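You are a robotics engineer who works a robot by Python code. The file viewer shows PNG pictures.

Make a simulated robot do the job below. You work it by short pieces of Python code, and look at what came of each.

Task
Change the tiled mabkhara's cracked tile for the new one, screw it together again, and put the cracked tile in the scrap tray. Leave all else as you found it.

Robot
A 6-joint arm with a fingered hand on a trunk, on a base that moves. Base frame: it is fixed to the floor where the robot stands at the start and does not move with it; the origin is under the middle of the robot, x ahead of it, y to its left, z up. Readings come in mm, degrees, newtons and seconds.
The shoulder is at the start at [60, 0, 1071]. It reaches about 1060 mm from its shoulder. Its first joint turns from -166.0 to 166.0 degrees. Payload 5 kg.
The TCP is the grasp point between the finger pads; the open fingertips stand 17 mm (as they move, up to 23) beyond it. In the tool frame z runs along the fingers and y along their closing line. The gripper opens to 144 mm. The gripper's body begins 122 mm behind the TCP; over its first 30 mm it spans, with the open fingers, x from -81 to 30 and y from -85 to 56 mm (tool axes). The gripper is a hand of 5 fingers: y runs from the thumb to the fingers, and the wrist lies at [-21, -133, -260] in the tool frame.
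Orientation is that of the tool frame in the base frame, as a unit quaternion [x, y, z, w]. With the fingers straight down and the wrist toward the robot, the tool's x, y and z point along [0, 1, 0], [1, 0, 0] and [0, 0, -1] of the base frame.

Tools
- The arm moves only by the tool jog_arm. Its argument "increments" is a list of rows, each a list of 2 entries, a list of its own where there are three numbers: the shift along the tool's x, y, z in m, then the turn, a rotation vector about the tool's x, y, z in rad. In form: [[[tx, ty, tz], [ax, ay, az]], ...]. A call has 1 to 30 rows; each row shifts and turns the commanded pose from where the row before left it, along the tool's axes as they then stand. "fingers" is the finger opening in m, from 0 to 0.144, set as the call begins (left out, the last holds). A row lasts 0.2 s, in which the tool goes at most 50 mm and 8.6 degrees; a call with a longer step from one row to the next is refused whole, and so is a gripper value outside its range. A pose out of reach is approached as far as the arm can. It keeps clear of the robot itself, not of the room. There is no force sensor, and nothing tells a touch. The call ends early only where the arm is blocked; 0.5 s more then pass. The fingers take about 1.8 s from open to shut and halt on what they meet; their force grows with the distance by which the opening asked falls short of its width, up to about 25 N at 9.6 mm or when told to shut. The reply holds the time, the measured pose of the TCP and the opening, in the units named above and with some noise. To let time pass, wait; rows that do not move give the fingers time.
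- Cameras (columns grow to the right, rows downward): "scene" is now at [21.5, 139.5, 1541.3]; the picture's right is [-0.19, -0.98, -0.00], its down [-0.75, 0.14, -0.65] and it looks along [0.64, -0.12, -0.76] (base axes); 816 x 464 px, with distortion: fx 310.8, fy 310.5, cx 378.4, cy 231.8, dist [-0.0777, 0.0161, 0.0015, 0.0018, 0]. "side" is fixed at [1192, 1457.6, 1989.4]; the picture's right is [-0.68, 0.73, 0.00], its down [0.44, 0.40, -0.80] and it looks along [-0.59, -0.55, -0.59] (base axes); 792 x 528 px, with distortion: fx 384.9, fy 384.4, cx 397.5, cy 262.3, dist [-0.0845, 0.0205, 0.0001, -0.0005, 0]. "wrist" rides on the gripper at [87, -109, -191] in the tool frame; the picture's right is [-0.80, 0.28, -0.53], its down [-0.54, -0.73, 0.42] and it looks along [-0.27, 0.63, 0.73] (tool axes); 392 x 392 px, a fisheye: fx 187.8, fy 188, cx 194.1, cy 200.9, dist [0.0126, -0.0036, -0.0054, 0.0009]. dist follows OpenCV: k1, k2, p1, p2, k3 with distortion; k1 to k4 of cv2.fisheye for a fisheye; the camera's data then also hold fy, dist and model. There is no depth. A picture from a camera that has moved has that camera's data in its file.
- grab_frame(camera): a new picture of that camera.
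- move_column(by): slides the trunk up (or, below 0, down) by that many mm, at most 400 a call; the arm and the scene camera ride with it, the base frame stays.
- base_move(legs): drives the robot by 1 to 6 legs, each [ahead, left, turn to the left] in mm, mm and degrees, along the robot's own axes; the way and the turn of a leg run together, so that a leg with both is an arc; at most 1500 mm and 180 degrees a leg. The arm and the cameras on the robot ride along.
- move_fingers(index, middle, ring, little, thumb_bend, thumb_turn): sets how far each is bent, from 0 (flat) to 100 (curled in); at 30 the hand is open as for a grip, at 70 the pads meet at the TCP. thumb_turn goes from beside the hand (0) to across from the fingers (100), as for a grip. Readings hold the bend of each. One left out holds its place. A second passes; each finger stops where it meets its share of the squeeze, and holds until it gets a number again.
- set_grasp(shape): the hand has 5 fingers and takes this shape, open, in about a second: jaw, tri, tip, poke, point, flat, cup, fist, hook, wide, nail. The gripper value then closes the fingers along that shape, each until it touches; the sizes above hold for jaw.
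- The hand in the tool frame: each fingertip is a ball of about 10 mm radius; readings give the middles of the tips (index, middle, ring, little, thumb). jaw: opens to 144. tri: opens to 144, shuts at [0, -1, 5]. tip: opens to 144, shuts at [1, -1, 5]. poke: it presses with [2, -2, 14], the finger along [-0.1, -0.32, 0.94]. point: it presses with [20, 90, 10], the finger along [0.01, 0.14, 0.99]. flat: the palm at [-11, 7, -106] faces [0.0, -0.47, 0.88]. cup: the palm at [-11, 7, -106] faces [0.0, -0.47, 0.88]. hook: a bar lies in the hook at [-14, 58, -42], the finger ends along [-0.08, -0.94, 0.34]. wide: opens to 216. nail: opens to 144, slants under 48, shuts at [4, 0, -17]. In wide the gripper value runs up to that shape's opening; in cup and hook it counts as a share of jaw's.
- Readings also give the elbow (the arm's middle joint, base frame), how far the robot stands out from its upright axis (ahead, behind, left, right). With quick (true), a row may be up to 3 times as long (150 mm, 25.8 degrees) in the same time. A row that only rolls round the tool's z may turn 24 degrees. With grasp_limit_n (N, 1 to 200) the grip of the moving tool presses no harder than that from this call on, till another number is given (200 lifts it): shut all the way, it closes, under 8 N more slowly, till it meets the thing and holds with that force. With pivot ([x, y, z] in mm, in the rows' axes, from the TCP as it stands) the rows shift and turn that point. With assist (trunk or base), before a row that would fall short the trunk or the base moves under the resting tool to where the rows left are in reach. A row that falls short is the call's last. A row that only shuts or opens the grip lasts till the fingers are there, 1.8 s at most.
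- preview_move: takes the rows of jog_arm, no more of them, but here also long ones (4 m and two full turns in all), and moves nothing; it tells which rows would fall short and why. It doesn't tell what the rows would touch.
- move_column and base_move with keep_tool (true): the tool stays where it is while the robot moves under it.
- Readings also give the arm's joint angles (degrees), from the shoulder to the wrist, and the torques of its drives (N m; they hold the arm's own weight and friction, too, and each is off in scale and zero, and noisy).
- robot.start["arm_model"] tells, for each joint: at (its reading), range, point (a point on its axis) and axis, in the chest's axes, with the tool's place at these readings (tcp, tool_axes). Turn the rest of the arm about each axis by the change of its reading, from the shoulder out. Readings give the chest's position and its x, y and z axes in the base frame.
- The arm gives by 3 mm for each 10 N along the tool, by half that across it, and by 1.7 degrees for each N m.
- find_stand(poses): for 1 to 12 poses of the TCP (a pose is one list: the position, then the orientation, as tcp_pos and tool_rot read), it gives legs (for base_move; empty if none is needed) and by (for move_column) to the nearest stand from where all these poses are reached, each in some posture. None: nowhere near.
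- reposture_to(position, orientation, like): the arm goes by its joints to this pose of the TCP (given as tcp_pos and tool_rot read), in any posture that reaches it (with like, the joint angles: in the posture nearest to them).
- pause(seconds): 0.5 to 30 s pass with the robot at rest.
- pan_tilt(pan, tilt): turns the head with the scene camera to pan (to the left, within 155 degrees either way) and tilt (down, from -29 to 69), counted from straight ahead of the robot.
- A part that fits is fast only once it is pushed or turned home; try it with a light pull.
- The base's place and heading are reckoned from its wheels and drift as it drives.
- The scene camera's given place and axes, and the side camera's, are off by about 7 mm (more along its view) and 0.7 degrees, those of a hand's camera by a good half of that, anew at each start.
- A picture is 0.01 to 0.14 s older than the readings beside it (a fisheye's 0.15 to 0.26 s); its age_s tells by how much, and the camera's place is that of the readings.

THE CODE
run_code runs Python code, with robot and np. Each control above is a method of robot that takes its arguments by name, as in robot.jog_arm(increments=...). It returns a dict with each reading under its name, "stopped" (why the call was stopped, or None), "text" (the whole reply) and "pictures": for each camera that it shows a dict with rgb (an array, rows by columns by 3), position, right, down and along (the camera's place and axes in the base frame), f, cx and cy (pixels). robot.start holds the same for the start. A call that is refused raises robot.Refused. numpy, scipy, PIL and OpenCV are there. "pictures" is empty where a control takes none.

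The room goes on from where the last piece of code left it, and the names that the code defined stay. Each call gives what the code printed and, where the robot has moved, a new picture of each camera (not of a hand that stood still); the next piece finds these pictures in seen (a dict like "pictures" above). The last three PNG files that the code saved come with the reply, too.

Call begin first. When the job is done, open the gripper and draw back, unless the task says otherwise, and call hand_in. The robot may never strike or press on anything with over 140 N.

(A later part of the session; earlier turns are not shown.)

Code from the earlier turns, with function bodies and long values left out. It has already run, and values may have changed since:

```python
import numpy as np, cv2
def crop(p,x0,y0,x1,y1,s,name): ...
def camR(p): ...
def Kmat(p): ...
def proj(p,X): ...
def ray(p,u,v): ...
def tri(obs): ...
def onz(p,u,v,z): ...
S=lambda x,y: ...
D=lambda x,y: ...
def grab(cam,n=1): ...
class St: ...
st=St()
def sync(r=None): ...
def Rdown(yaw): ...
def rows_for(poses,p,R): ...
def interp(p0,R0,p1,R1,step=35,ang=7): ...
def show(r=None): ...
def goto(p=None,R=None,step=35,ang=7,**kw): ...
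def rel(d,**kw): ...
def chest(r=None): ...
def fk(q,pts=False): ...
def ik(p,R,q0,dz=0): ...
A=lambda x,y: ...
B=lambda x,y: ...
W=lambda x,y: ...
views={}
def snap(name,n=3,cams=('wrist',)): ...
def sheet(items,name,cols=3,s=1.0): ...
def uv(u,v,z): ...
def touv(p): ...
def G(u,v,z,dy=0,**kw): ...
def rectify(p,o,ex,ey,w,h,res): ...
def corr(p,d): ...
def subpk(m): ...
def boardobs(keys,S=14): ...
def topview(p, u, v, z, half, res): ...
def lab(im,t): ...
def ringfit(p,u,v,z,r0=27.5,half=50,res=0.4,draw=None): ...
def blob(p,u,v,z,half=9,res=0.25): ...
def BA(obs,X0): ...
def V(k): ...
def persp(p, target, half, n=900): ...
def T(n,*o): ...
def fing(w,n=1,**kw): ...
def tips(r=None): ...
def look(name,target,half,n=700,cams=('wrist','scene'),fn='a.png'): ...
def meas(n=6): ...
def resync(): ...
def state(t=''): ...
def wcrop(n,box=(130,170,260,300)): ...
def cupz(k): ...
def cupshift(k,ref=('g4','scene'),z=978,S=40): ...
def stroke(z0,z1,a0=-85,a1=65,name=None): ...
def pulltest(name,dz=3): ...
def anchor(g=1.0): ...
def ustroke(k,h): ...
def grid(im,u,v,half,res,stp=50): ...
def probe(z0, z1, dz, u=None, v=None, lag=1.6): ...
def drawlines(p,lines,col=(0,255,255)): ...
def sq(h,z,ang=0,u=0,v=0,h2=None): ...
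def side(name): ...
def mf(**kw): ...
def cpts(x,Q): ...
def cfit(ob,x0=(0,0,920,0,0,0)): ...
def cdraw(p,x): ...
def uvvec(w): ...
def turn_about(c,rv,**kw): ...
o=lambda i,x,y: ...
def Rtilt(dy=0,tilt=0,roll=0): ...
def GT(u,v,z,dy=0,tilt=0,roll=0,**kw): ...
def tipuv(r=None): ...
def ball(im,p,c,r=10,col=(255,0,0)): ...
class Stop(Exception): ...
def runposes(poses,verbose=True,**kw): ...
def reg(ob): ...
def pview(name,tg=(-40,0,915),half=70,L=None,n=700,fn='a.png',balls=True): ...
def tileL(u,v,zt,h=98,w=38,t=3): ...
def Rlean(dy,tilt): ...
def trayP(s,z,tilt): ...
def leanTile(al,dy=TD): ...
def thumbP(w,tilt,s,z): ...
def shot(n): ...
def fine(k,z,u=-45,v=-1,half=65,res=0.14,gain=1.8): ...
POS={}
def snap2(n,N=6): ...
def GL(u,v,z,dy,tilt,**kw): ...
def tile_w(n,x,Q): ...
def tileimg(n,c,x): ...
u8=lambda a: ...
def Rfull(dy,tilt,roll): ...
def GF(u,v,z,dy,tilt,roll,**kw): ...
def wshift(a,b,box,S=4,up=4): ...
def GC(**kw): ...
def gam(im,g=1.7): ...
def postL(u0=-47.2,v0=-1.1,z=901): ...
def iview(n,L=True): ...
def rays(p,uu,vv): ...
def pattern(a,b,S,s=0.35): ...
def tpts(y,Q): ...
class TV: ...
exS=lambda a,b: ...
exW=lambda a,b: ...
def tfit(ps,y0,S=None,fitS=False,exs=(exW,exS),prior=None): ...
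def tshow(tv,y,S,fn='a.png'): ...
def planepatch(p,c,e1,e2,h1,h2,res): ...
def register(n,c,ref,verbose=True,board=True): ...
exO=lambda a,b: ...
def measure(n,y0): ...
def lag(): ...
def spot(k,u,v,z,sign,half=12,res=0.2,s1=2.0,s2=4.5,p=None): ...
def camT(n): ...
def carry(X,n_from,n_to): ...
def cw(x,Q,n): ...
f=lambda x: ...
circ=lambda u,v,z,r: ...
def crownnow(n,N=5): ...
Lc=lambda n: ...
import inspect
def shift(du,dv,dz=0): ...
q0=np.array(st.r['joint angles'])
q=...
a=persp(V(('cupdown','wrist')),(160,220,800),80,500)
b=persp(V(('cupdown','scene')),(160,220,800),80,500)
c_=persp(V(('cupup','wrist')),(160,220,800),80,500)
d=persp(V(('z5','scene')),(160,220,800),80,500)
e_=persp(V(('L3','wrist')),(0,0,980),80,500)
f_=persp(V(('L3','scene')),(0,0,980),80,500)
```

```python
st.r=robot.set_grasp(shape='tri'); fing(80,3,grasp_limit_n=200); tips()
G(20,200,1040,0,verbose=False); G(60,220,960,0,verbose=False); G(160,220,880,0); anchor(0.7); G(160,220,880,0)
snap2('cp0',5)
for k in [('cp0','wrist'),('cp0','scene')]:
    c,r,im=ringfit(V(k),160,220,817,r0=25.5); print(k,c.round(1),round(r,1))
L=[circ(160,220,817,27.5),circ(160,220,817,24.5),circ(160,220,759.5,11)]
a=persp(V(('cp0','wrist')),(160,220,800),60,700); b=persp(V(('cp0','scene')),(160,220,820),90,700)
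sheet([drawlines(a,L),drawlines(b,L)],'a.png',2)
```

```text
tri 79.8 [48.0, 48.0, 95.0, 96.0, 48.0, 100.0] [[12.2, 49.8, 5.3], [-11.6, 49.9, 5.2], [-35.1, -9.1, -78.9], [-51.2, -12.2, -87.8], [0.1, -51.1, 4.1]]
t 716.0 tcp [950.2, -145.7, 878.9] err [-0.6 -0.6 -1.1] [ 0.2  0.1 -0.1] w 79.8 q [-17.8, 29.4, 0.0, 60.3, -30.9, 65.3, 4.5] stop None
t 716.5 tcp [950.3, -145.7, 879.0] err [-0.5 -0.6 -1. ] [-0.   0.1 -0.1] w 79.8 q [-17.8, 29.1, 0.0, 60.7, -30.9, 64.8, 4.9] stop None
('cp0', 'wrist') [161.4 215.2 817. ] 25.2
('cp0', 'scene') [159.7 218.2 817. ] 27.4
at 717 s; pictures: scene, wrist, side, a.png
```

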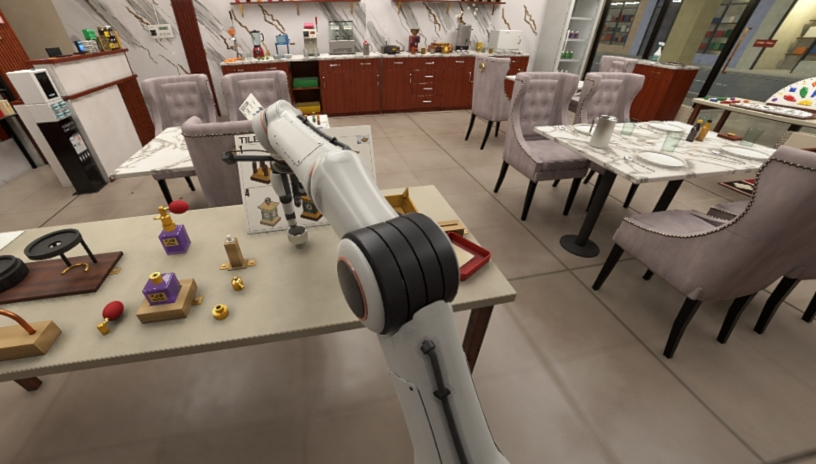

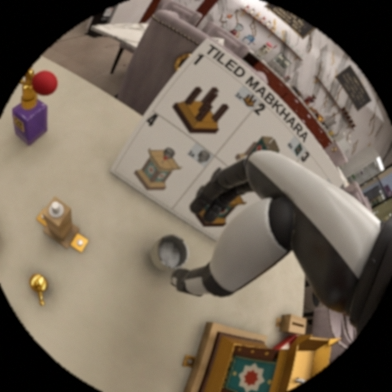

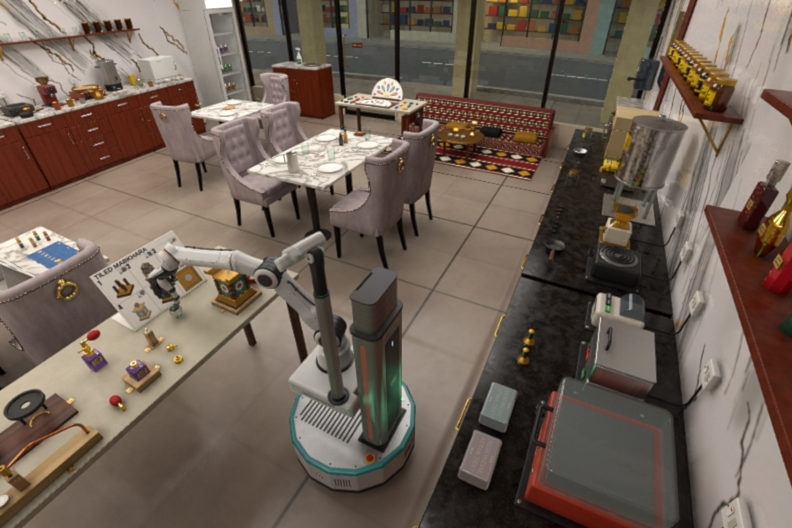

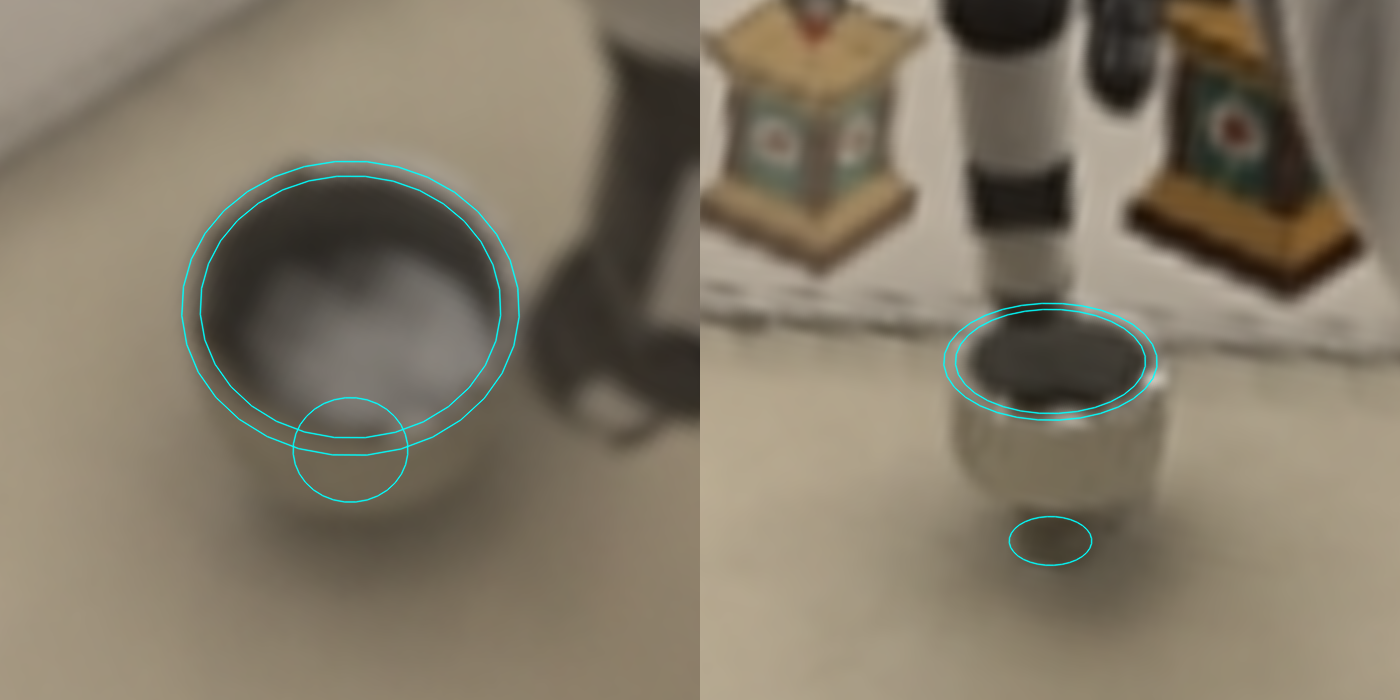

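```python
G(160,220,835,0,step=20,verbose=False); anchor(0.5); G(160,220,806,0,step=10); 
snap2('cp1',5)
a=persp(V(('cp1','wrist')),(160,220,800),60,700); b=persp(V(('cp1','scene')),(160,220,820),90,700)
a2=persp(V(('cuprel','wrist')),(160,220,800),60,700); b2=persp(V(('cuprel','scene')),(160,220,820),90,700)
sheet([drawlines(x,L) for x in (a,b,a2,b2)],'a.png',2)
```

```text
t 719.7 tcp [952.0, -145.5, 806.1] err [ 1.2 -0.4  0.1] [-0.   0.1 -0.1] w 79.8 q [-17.9, 29.2, 0.0, 70.8, -29.5, 53.0, 11.8] stop None
at 720 s; pictures: scene, wrist, side, a.png
```

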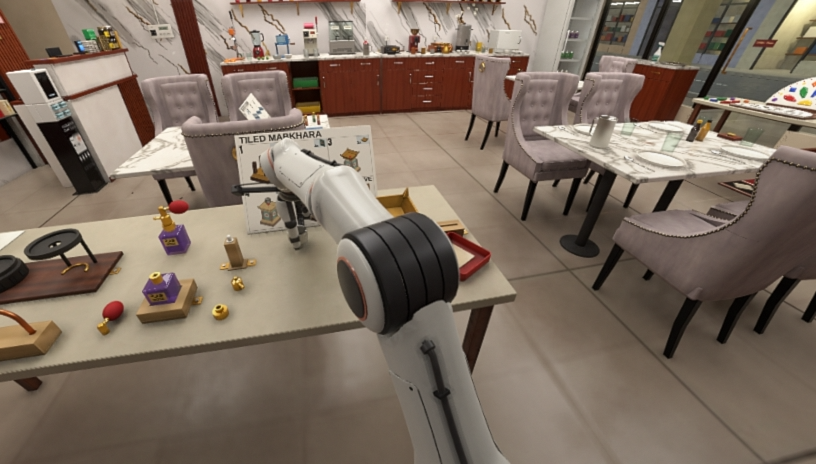

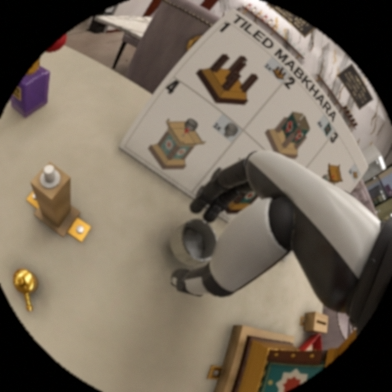

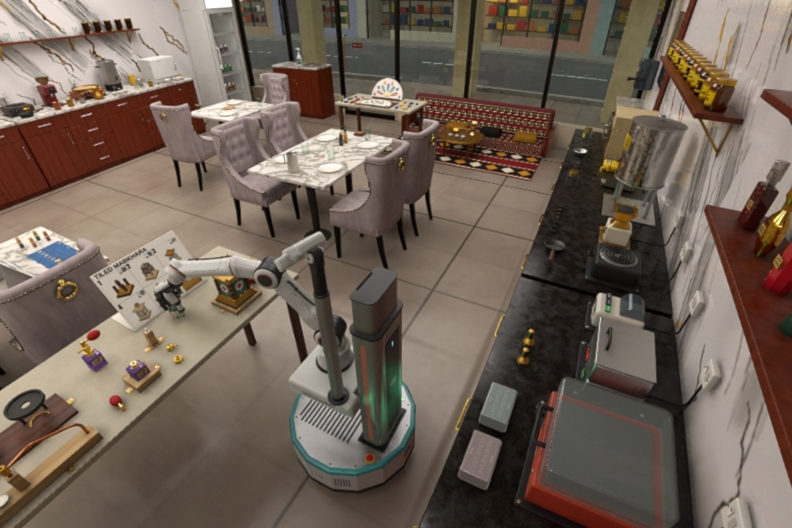

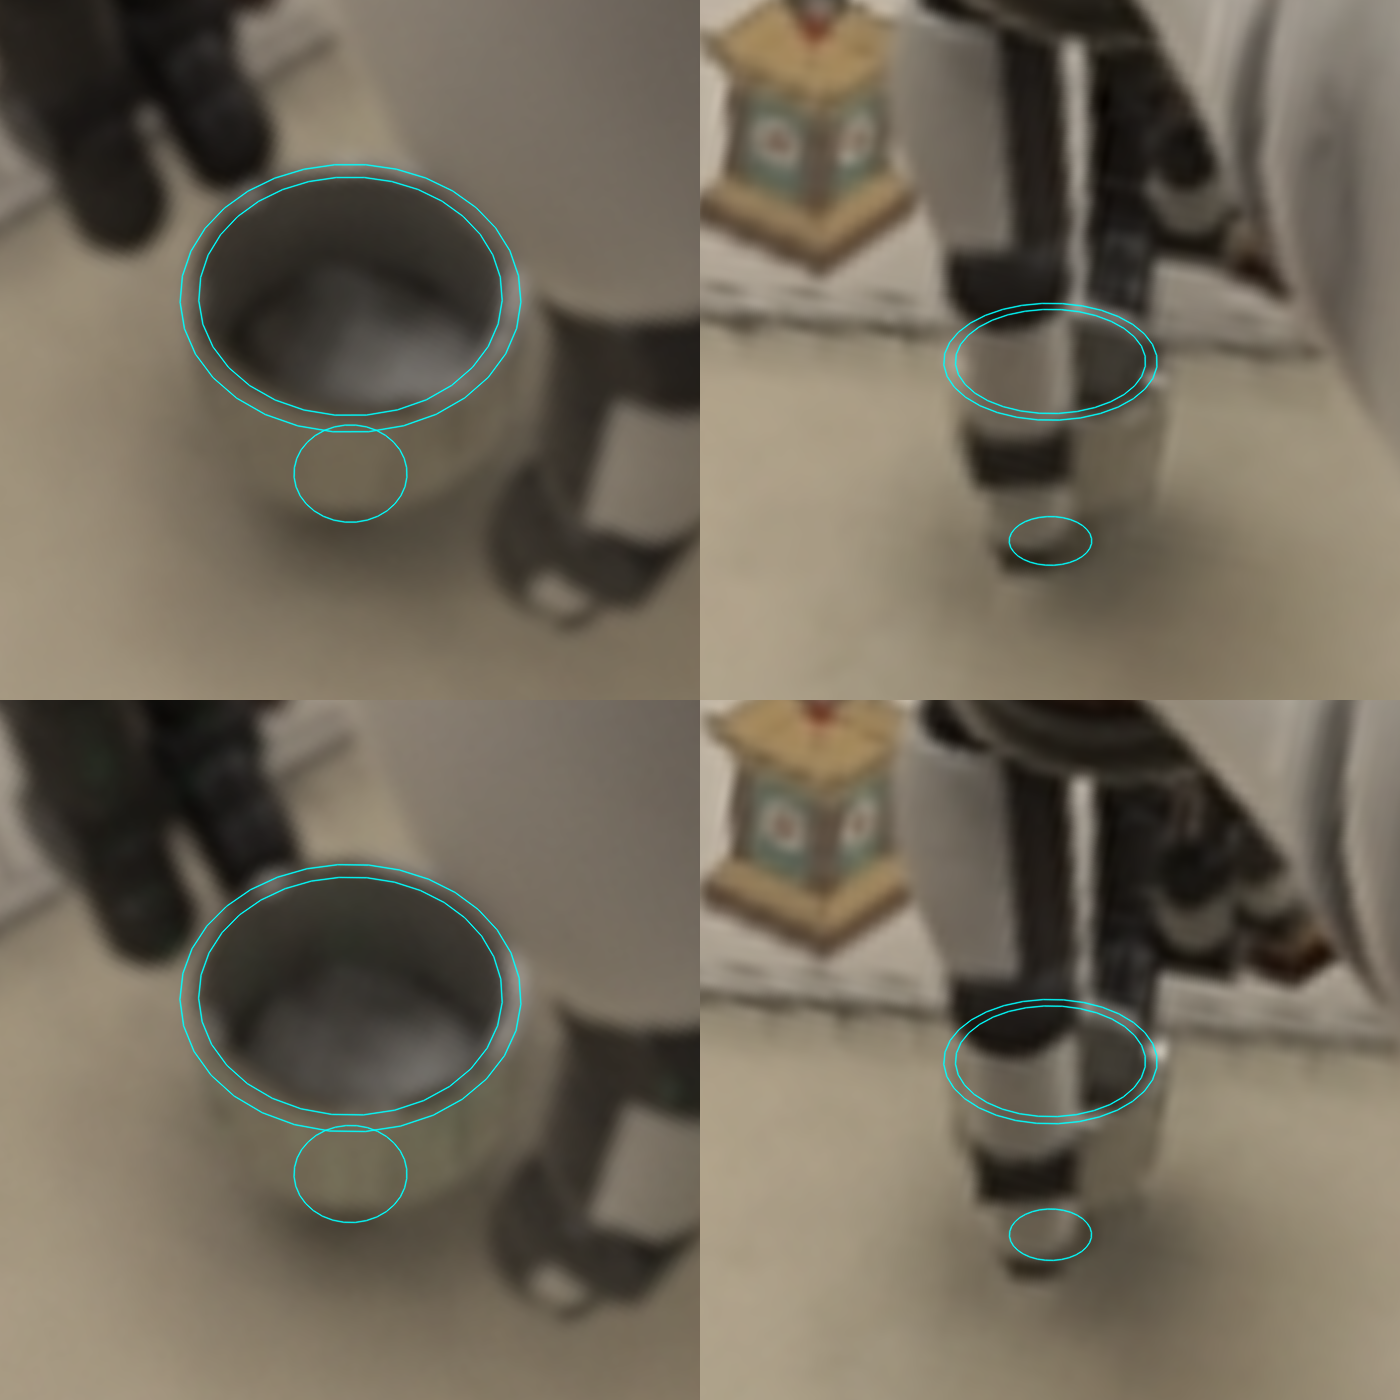

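```python
G(159.2,220,805.5,0,verbose=False)
for w in (68,60,56):
    fing(w,1); tips()
fing(0,2); tips()
snap2('cp2',4)
rel([0,0,24],step=8,verbose=False)
snap2('cp3',5); tips()
p=touv(st.r['tcp_pos']); print(p)
L2=[circ(p[0],p[1],p[2]+11.5,27.5),circ(p[0],p[1],p[2]+11.5,24.5),circ(p[0],p[1],p[2]-46,11)]
a=persp(V(('cp3','wrist')),(160,220,820),60,700); b=persp(V(('cp3','scene')),(160,220,820),90,700)
sheet([drawlines(x,L2) for x in (a,b)],'a.png',2)
print(wshift('cp2','cp3',(172,222,215,262)),wshift('cupdown','cp3',(172,222,215,262)))
```

```text
tri 67.0 [51.0, 51.0, 95.0, 96.0, 51.0, 100.0] [[12.0, 43.8, 5.4], [-11.8, 44.9, 4.4], [-35.1, -9.1, -78.9], [-52.0, -12.1, -87.0], [-0.1, -44.7, 4.3]]
tri 60.7 [53.0, 54.0, 95.0, 96.0, 53.0, 100.0] [[12.3, 39.3, 5.7], [-12.1, 40.3, 5.2], [-35.1, -9.1, -78.9], [-51.3, -11.8, -87.8], [-0.2, -40.3, 3.7]]
tri 56.4 [55.0, 55.0, 95.0, 96.0, 54.0, 100.0] [[11.1, 36.0, 5.1], [-11.5, 38.0, 4.9], [-35.7, -10.6, -79.4], [-52.1, -12.9, -88.0], [0.1, -39.5, 4.0]]
tri 47.2 [58.0, 58.0, 96.0, 98.0, 56.0, 100.0] [[12.5, 31.0, 5.0], [-11.7, 32.9, 5.4], [-34.7, -9.5, -81.9], [-51.1, -11.4, -90.9], [0.6, -34.1, 4.0]]
tri 46.1 [59.0, 58.0, 100.0, 100.0, 56.0, 100.0] [[12.5, 31.0, 5.0], [-13.1, 31.1, 5.3], [-34.8, -7.0, -92.1], [-51.7, -8.2, -100.0], [0.6, -34.1, 4.0]]
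[159.4 220.2 830.5]
(np.float64(0.16), np.float64(0.16), 0.96) (np.float64(0.16), np.float64(0.87), 0.95)
at 727 s; pictures: scene, wrist, side, a.png
```

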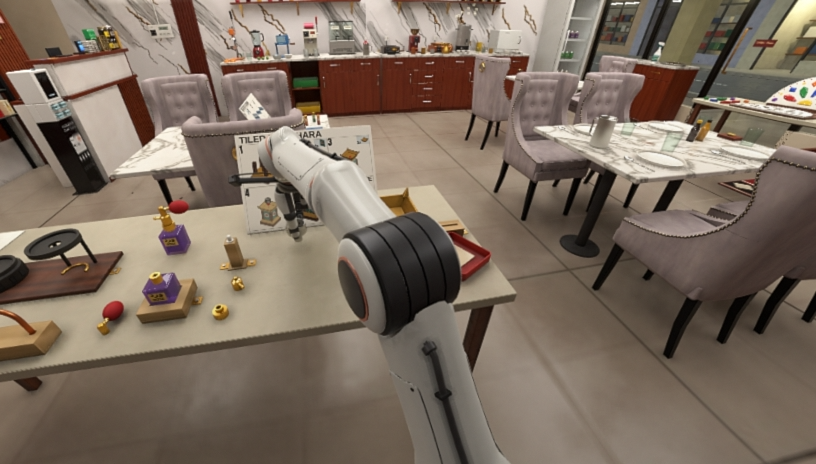

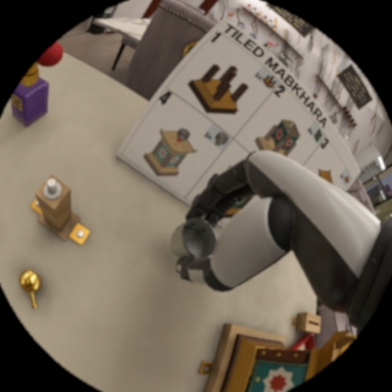

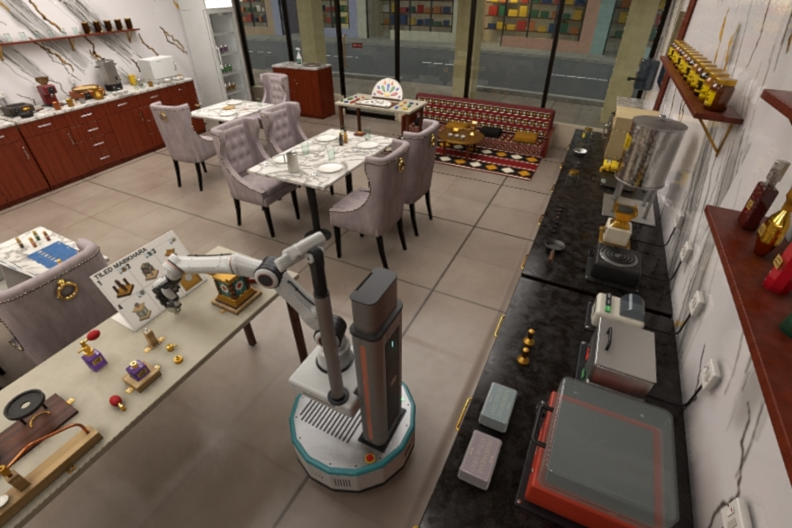

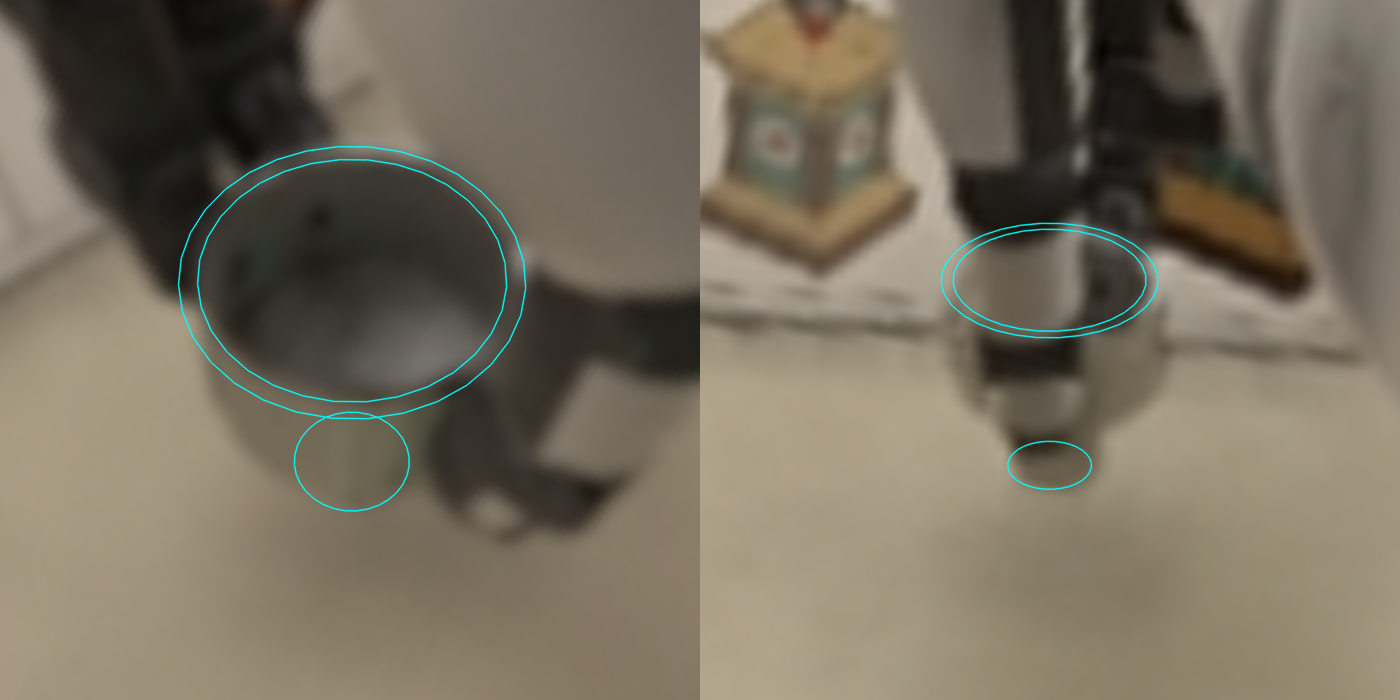

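```python
G(160,220,890,0,step=20,verbose=False); G(70,220,965,0,step=25,verbose=False); G(20,200,1040,0,step=25,verbose=False); G(0,0,1040,0,step=25,verbose=False)
anchor(0.7); G(0,0,1040,0,verbose=False); snap2('cp4',5)
G(0,0,1030,65,verbose=False); anchor(0.7); G(-0.8,-1.1,1008,65,step=12)
snap2('cp5',6); tips()
p=touv(st.r['tcp_pos']); print(p)
print(wshift('cp3','cp5',(176,222,212,255)),wshift('L3','cp5',(176,222,212,255)))
def cupL(p): return [circ(p[0],p[1],p[2]+11.5,27.5),circ(p[0],p[1],p[2]-46,11),[(-0.8,-1.1,921.7),(-0.8,-1.1,937)]]
a=persp(V(('cp5','wrist')),(0,0,975),70,700); b=persp(V(('cp5','scene')),(0,0,975),70,700)
a2=persp(V(('L3','wrist')),(0,0,975),70,700); b2=persp(V(('L3','scene')),(0,0,975),70,700)
sheet([drawlines(x,cupL(p)) for x in (a,b,a2,b2)],'a.png',2)
```

```text
t 737.6 tcp [695.6, -46.3, 1007.9] err [-0.5 -0.6 -0.1] [ 0.1 -0.2 -0.1] w 45.7 q [15.2, 18.7, 0.0, 57.8, -2.2, 116.5, -112.7] stop None
tri 45.7 [59.0, 58.0, 100.0, 100.0, 56.0, 100.0] [[12.5, 30.4, 4.8], [-13.1, 31.1, 5.3], [-35.7, -6.5, -92.9], [-51.7, -8.2, -100.0], [-1.7, -34.0, 4.2]]
[  -0.4   -1.8 1007.9]
None (np.float64(0.84), np.float64(0.5), 0.97)
at 738 s; pictures: scene, wrist, side, a.png
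```

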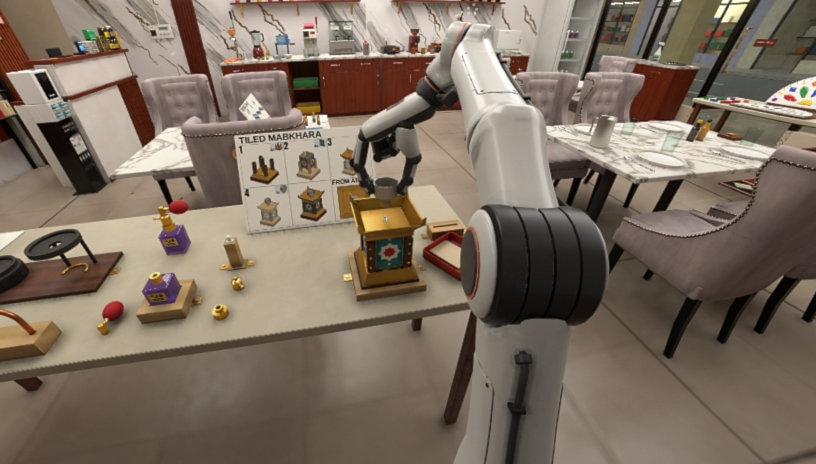

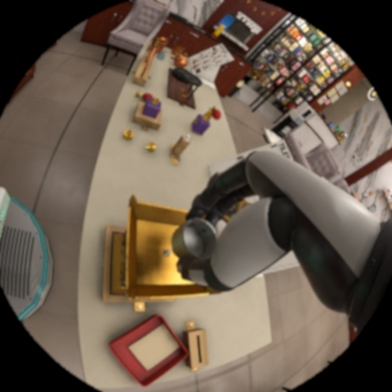

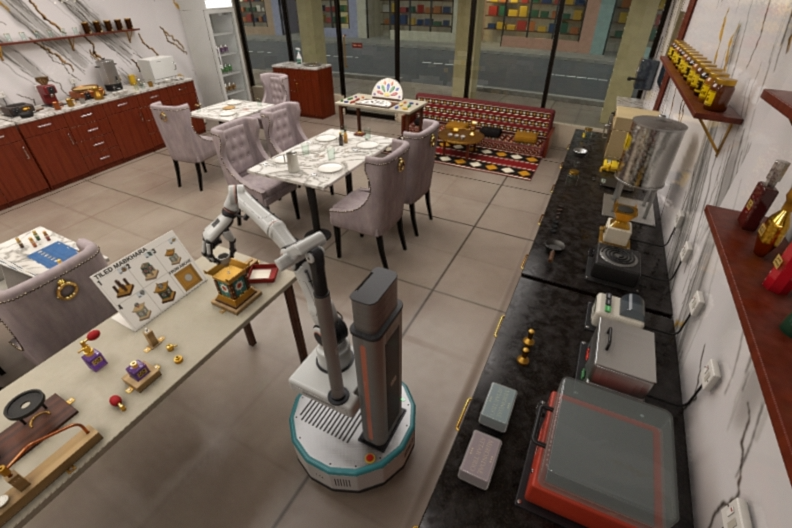

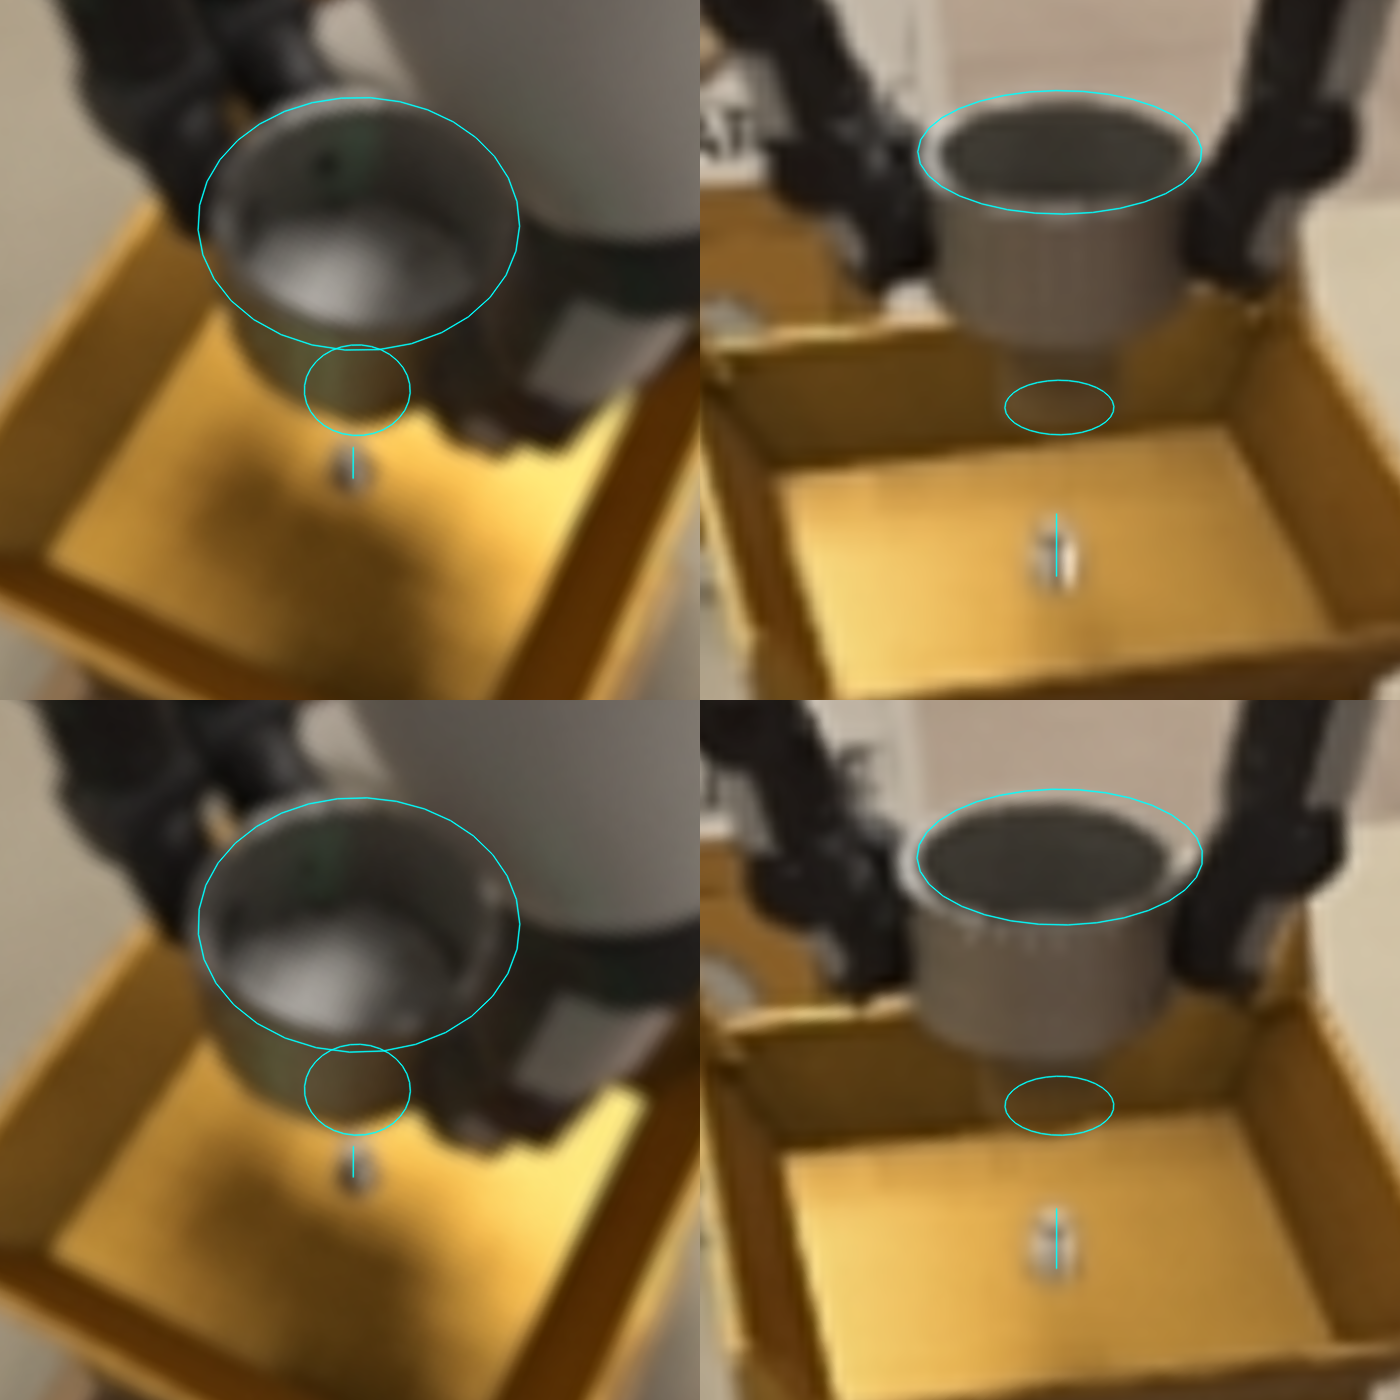

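```python
G(-0.6,-0.4,988,65,step=7)
snap2('cp6',6)
p=touv(st.r['tcp_pos']); print(p)
def rawcrop(k,box=(160,205,230,275),s=8):
    x0,y0,x1,y1=box; im=views[(k,'wrist')]['rgb'][y0:y1,x0:x1].astype(np.float32); im=(np.clip(im/255,0,1)**0.7*255).astype(np.uint8)
    im=cv2.resize(im,None,fx=s,fy=s,interpolation=cv2.INTER_CUBIC)
    for i in range(0,im.shape[0],80):
        for j in range(0,im.shape[1],80): cv2.drawMarker(im,(j,i),(0,255,255),cv2.MARKER_CROSS,7,1)
    return im
b=persp(V(('cp6','scene')),(-0.8,-1.1,965),56,560)
sheet([rawcrop('cp2'),rawcrop('cp4'),rawcrop('cp6'),rawcrop('L1'),rawcrop('u10'),drawlines(b,cupL(p))],'a.png',3)
```

```text
t 739.2 tcp [696.1, -46.0, 988.1] err [-0.8 -0.3  0.1] [-0.1  0.3 -0. ] w 45.7 q [15.0, 17.2, 0.0, 62.6, -0.5, 112.1, -112.4] stop None
[ -0.5  -1.2 988.1]
at 740 s; pictures: scene, wrist, side, a.png
```

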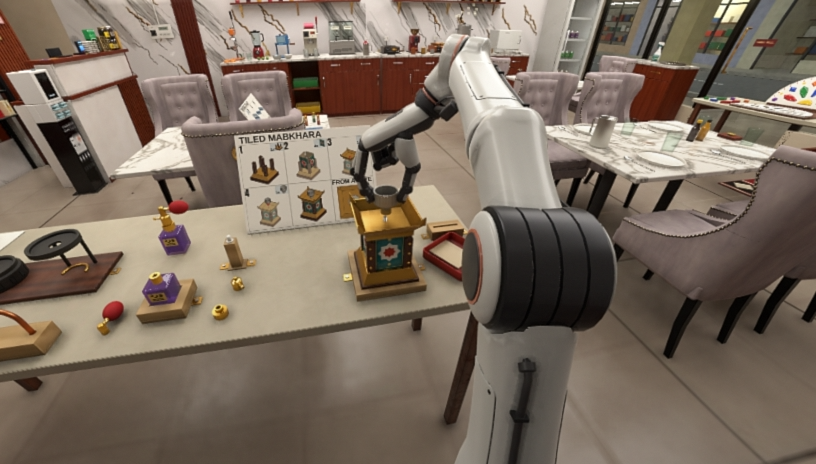

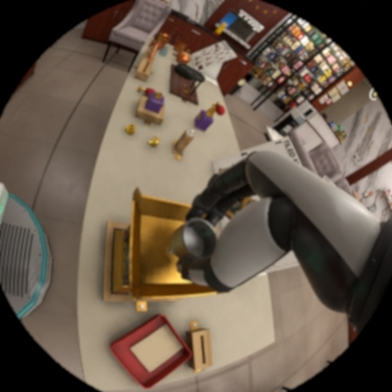

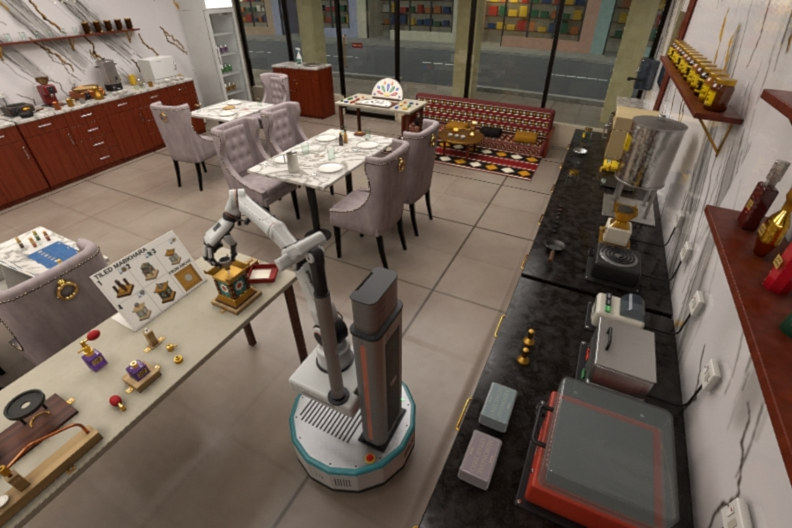

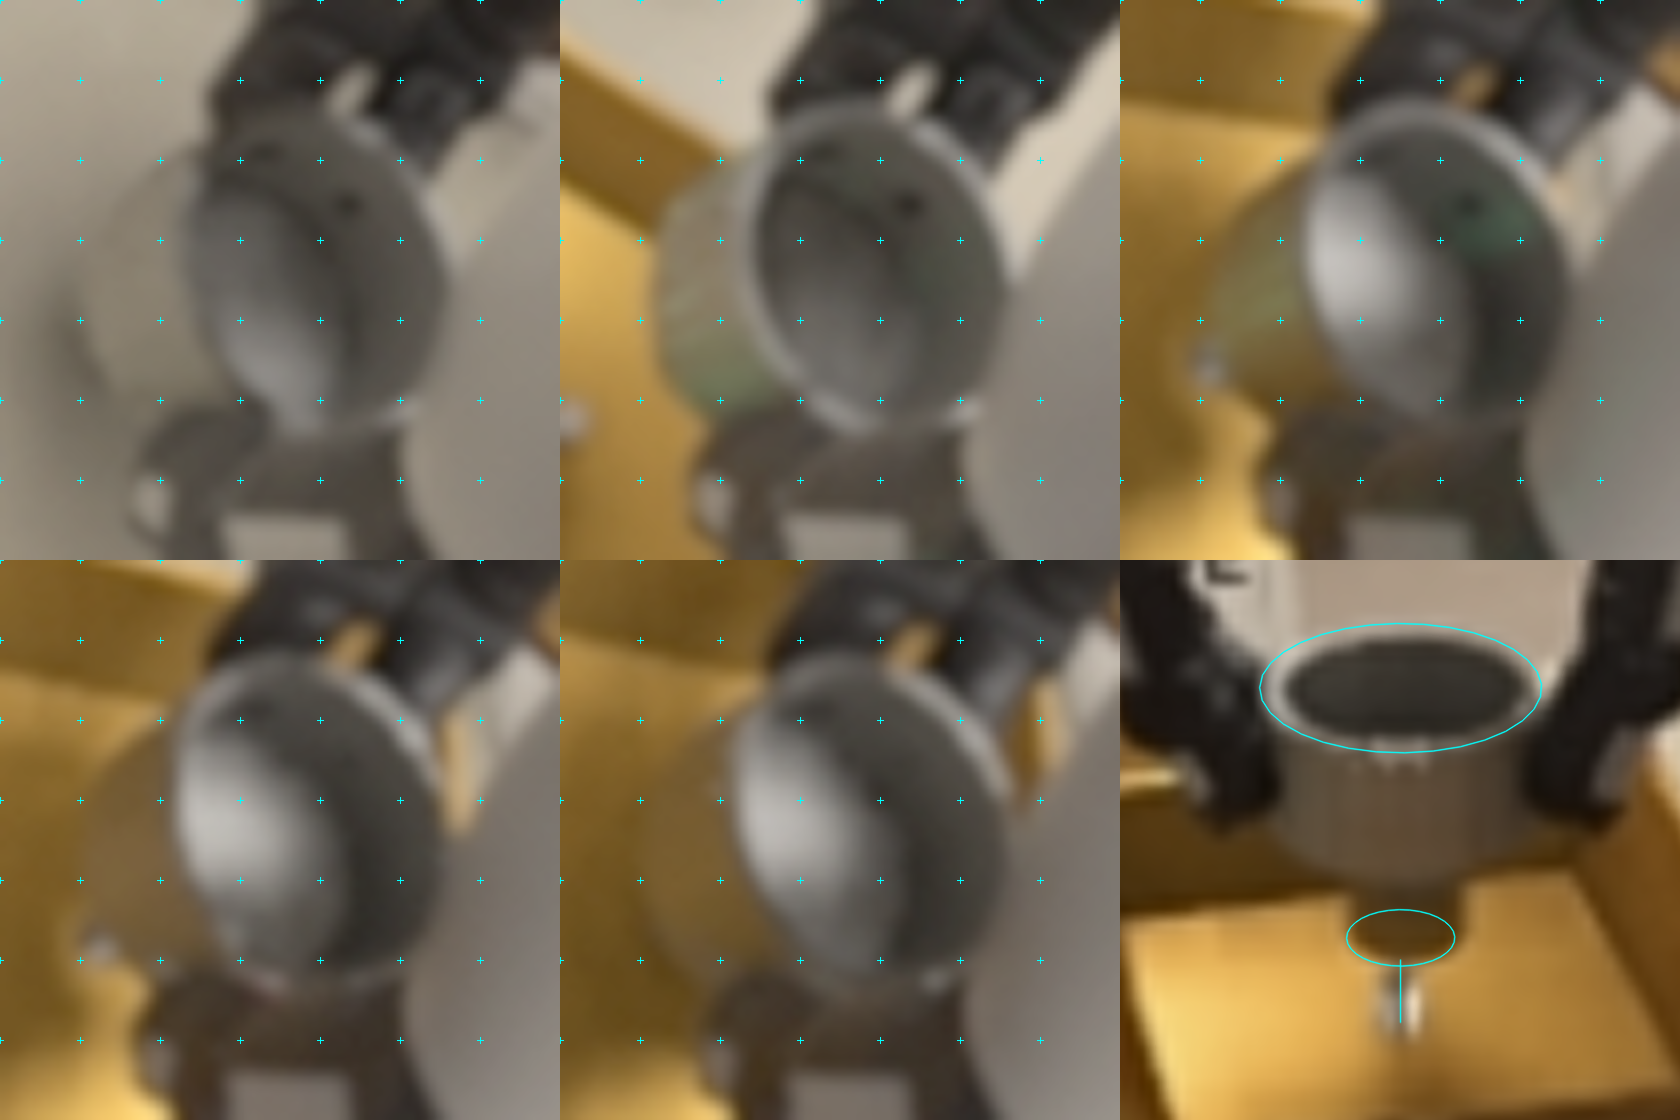

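```python
shift(0.1,1.1,0)
hit=probe(986,971,1.5)
snap2('cp7',6)
p=touv(st.r['tcp_pos']); print(p, lag())
b=persp(V(('cp7','scene')),(-0.8,-1.1,965),56,560)
sheet([rawcrop('cp6'),rawcrop('cp7'),drawlines(b,cupL(p))],'a.png',3)
print(cupz(('cp7','scene')),cupz(('g4','scene')),cupz(('u10','scene')))
```

```text
986.0 [  0.3  -0.4 985.3] -0.7 -26.22 -14.78 45.6 [np.float64(4.8), np.float64(5.3), np.float64(4.0)]
984.5 [  0.3  -1.2 983. ] -1.5 -26.68 -14.73 45.6 [np.float64(4.8), np.float64(5.3), np.float64(4.0)]
983.0 [  0.4  -1.  983. ] 0.0 -26.59 -14.97 45.6 [np.float64(4.8), np.float64(5.3), np.float64(4.0)]
981.5 [  0.5  -0.5 981. ] -0.5 -26.2 -14.93 45.6 [np.float64(4.8), np.float64(5.3), np.float64(4.0)]
980.0 [  0.3   0.  979.1] -0.9 -26.0 -14.82 45.7 [np.float64(4.8), np.float64(5.3), np.float64(4.0)]
978.5 [  0.3   0.2 978.8] 0.3 -24.03 -13.44 45.7 [np.float64(4.8), np.float64(5.3), np.float64(4.0)]
977.0 [ -0.1   0.1 978.7] 1.7 -23.04 -12.11 45.7 [np.float64(4.8), np.float64(5.3), np.float64(4.0)]
[ -0.1   0.1 978.7] [ 0.4 -0.6  1.7]
[ -0.3  -1.4 992. ] [ -0.   -0.2 978. ] [  0.1   0.4 985.2]
at 744 s; pictures: scene, wrist, side, a.png
```

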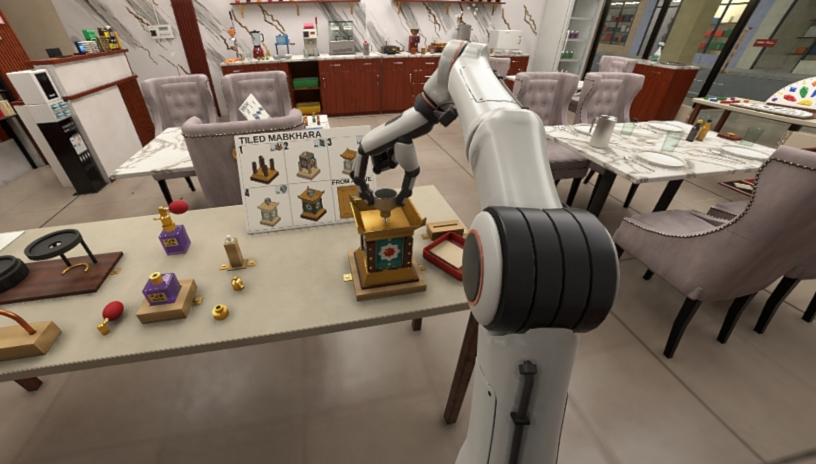

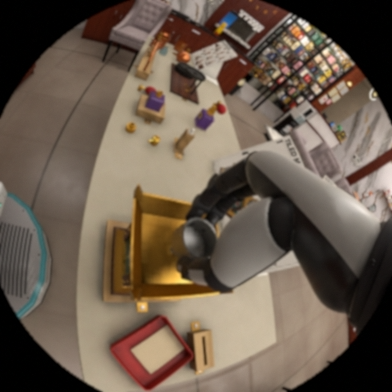

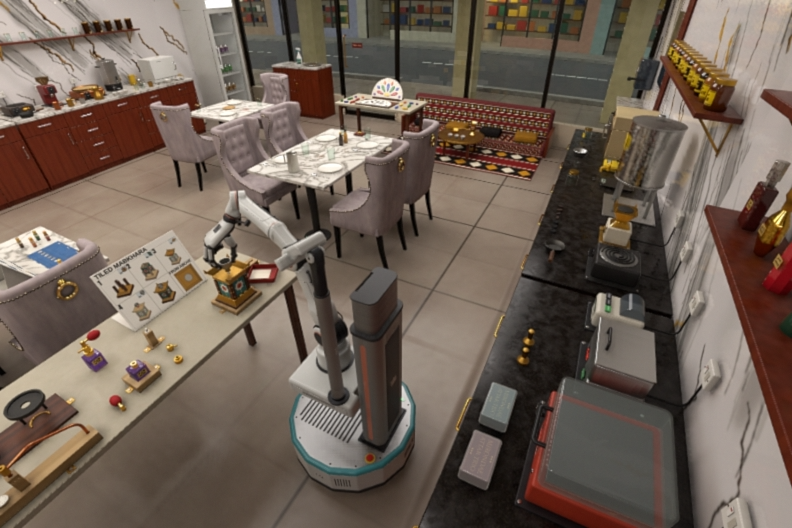

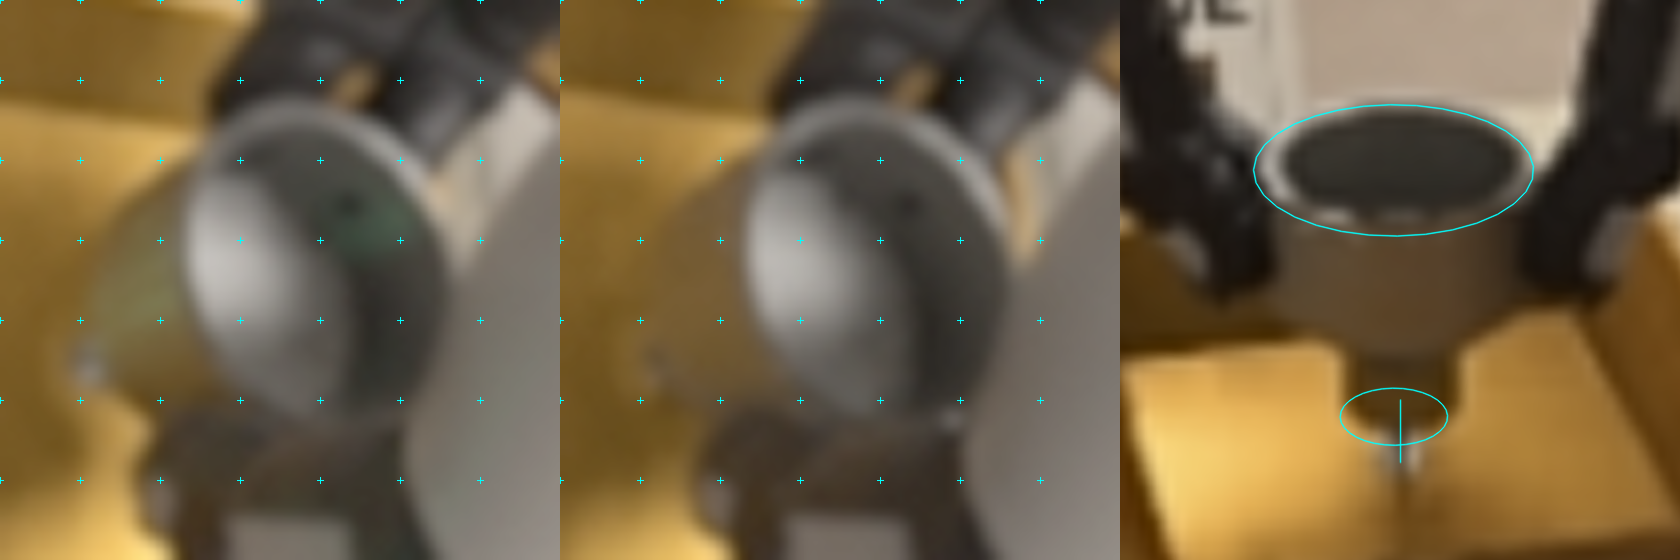

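```python
def tq(): t=st.r['joint torques']; return t[1],t[3]
shift(0,0,4.5); print(touv(st.r['tcp_pos']),tq())
shift(-1.6,0,0); print(touv(st.r['tcp_pos']),tq(),touv(st.p))
def down(z1,dz=1.0,thr=1.6):
    t0=np.array(tq())
    while st.p[2]-dz>=z1-1e-6:
        shift(0,0,-dz); t=np.array(tq()); print(round(st.p[2],1),touv(st.r['tcp_pos']),t)
        if (t-t0).mean()>thr: return True
    return False
down(971)
snap2('cp8',6)
p=touv(st.r['tcp_pos']); print(p, lag())
b=persp(V(('cp8','scene')),(-0.8,-1.1,965),56,560)
sheet([rawcrop('cp7'),rawcrop('cp8'),drawlines(b,cupL(p))],'a.png',3)
print(cupz(('cp8','scene')))
```

```text
[ -0.2  -0.8 980. ] (-25.47, -15.81)
[ -1.4   0.2 981.2] (-25.36, -15.12) [ -2.1   0.7 981.5]
980.5 [ -2.5  -0.8 981. ] [-25.7 -15.4]
979.5 [ -2.4  -0.5 980.8] [-25.  -14.9]
978.5 [ -2.7  -0.6 980.6] [-23.3 -13.2]
[ -2.7  -0.6 980.6] [-0.6 -1.3  2.1]
[ -0.4  -2.  991. ]
at 747 s; pictures: scene, wrist, side, a.png
```

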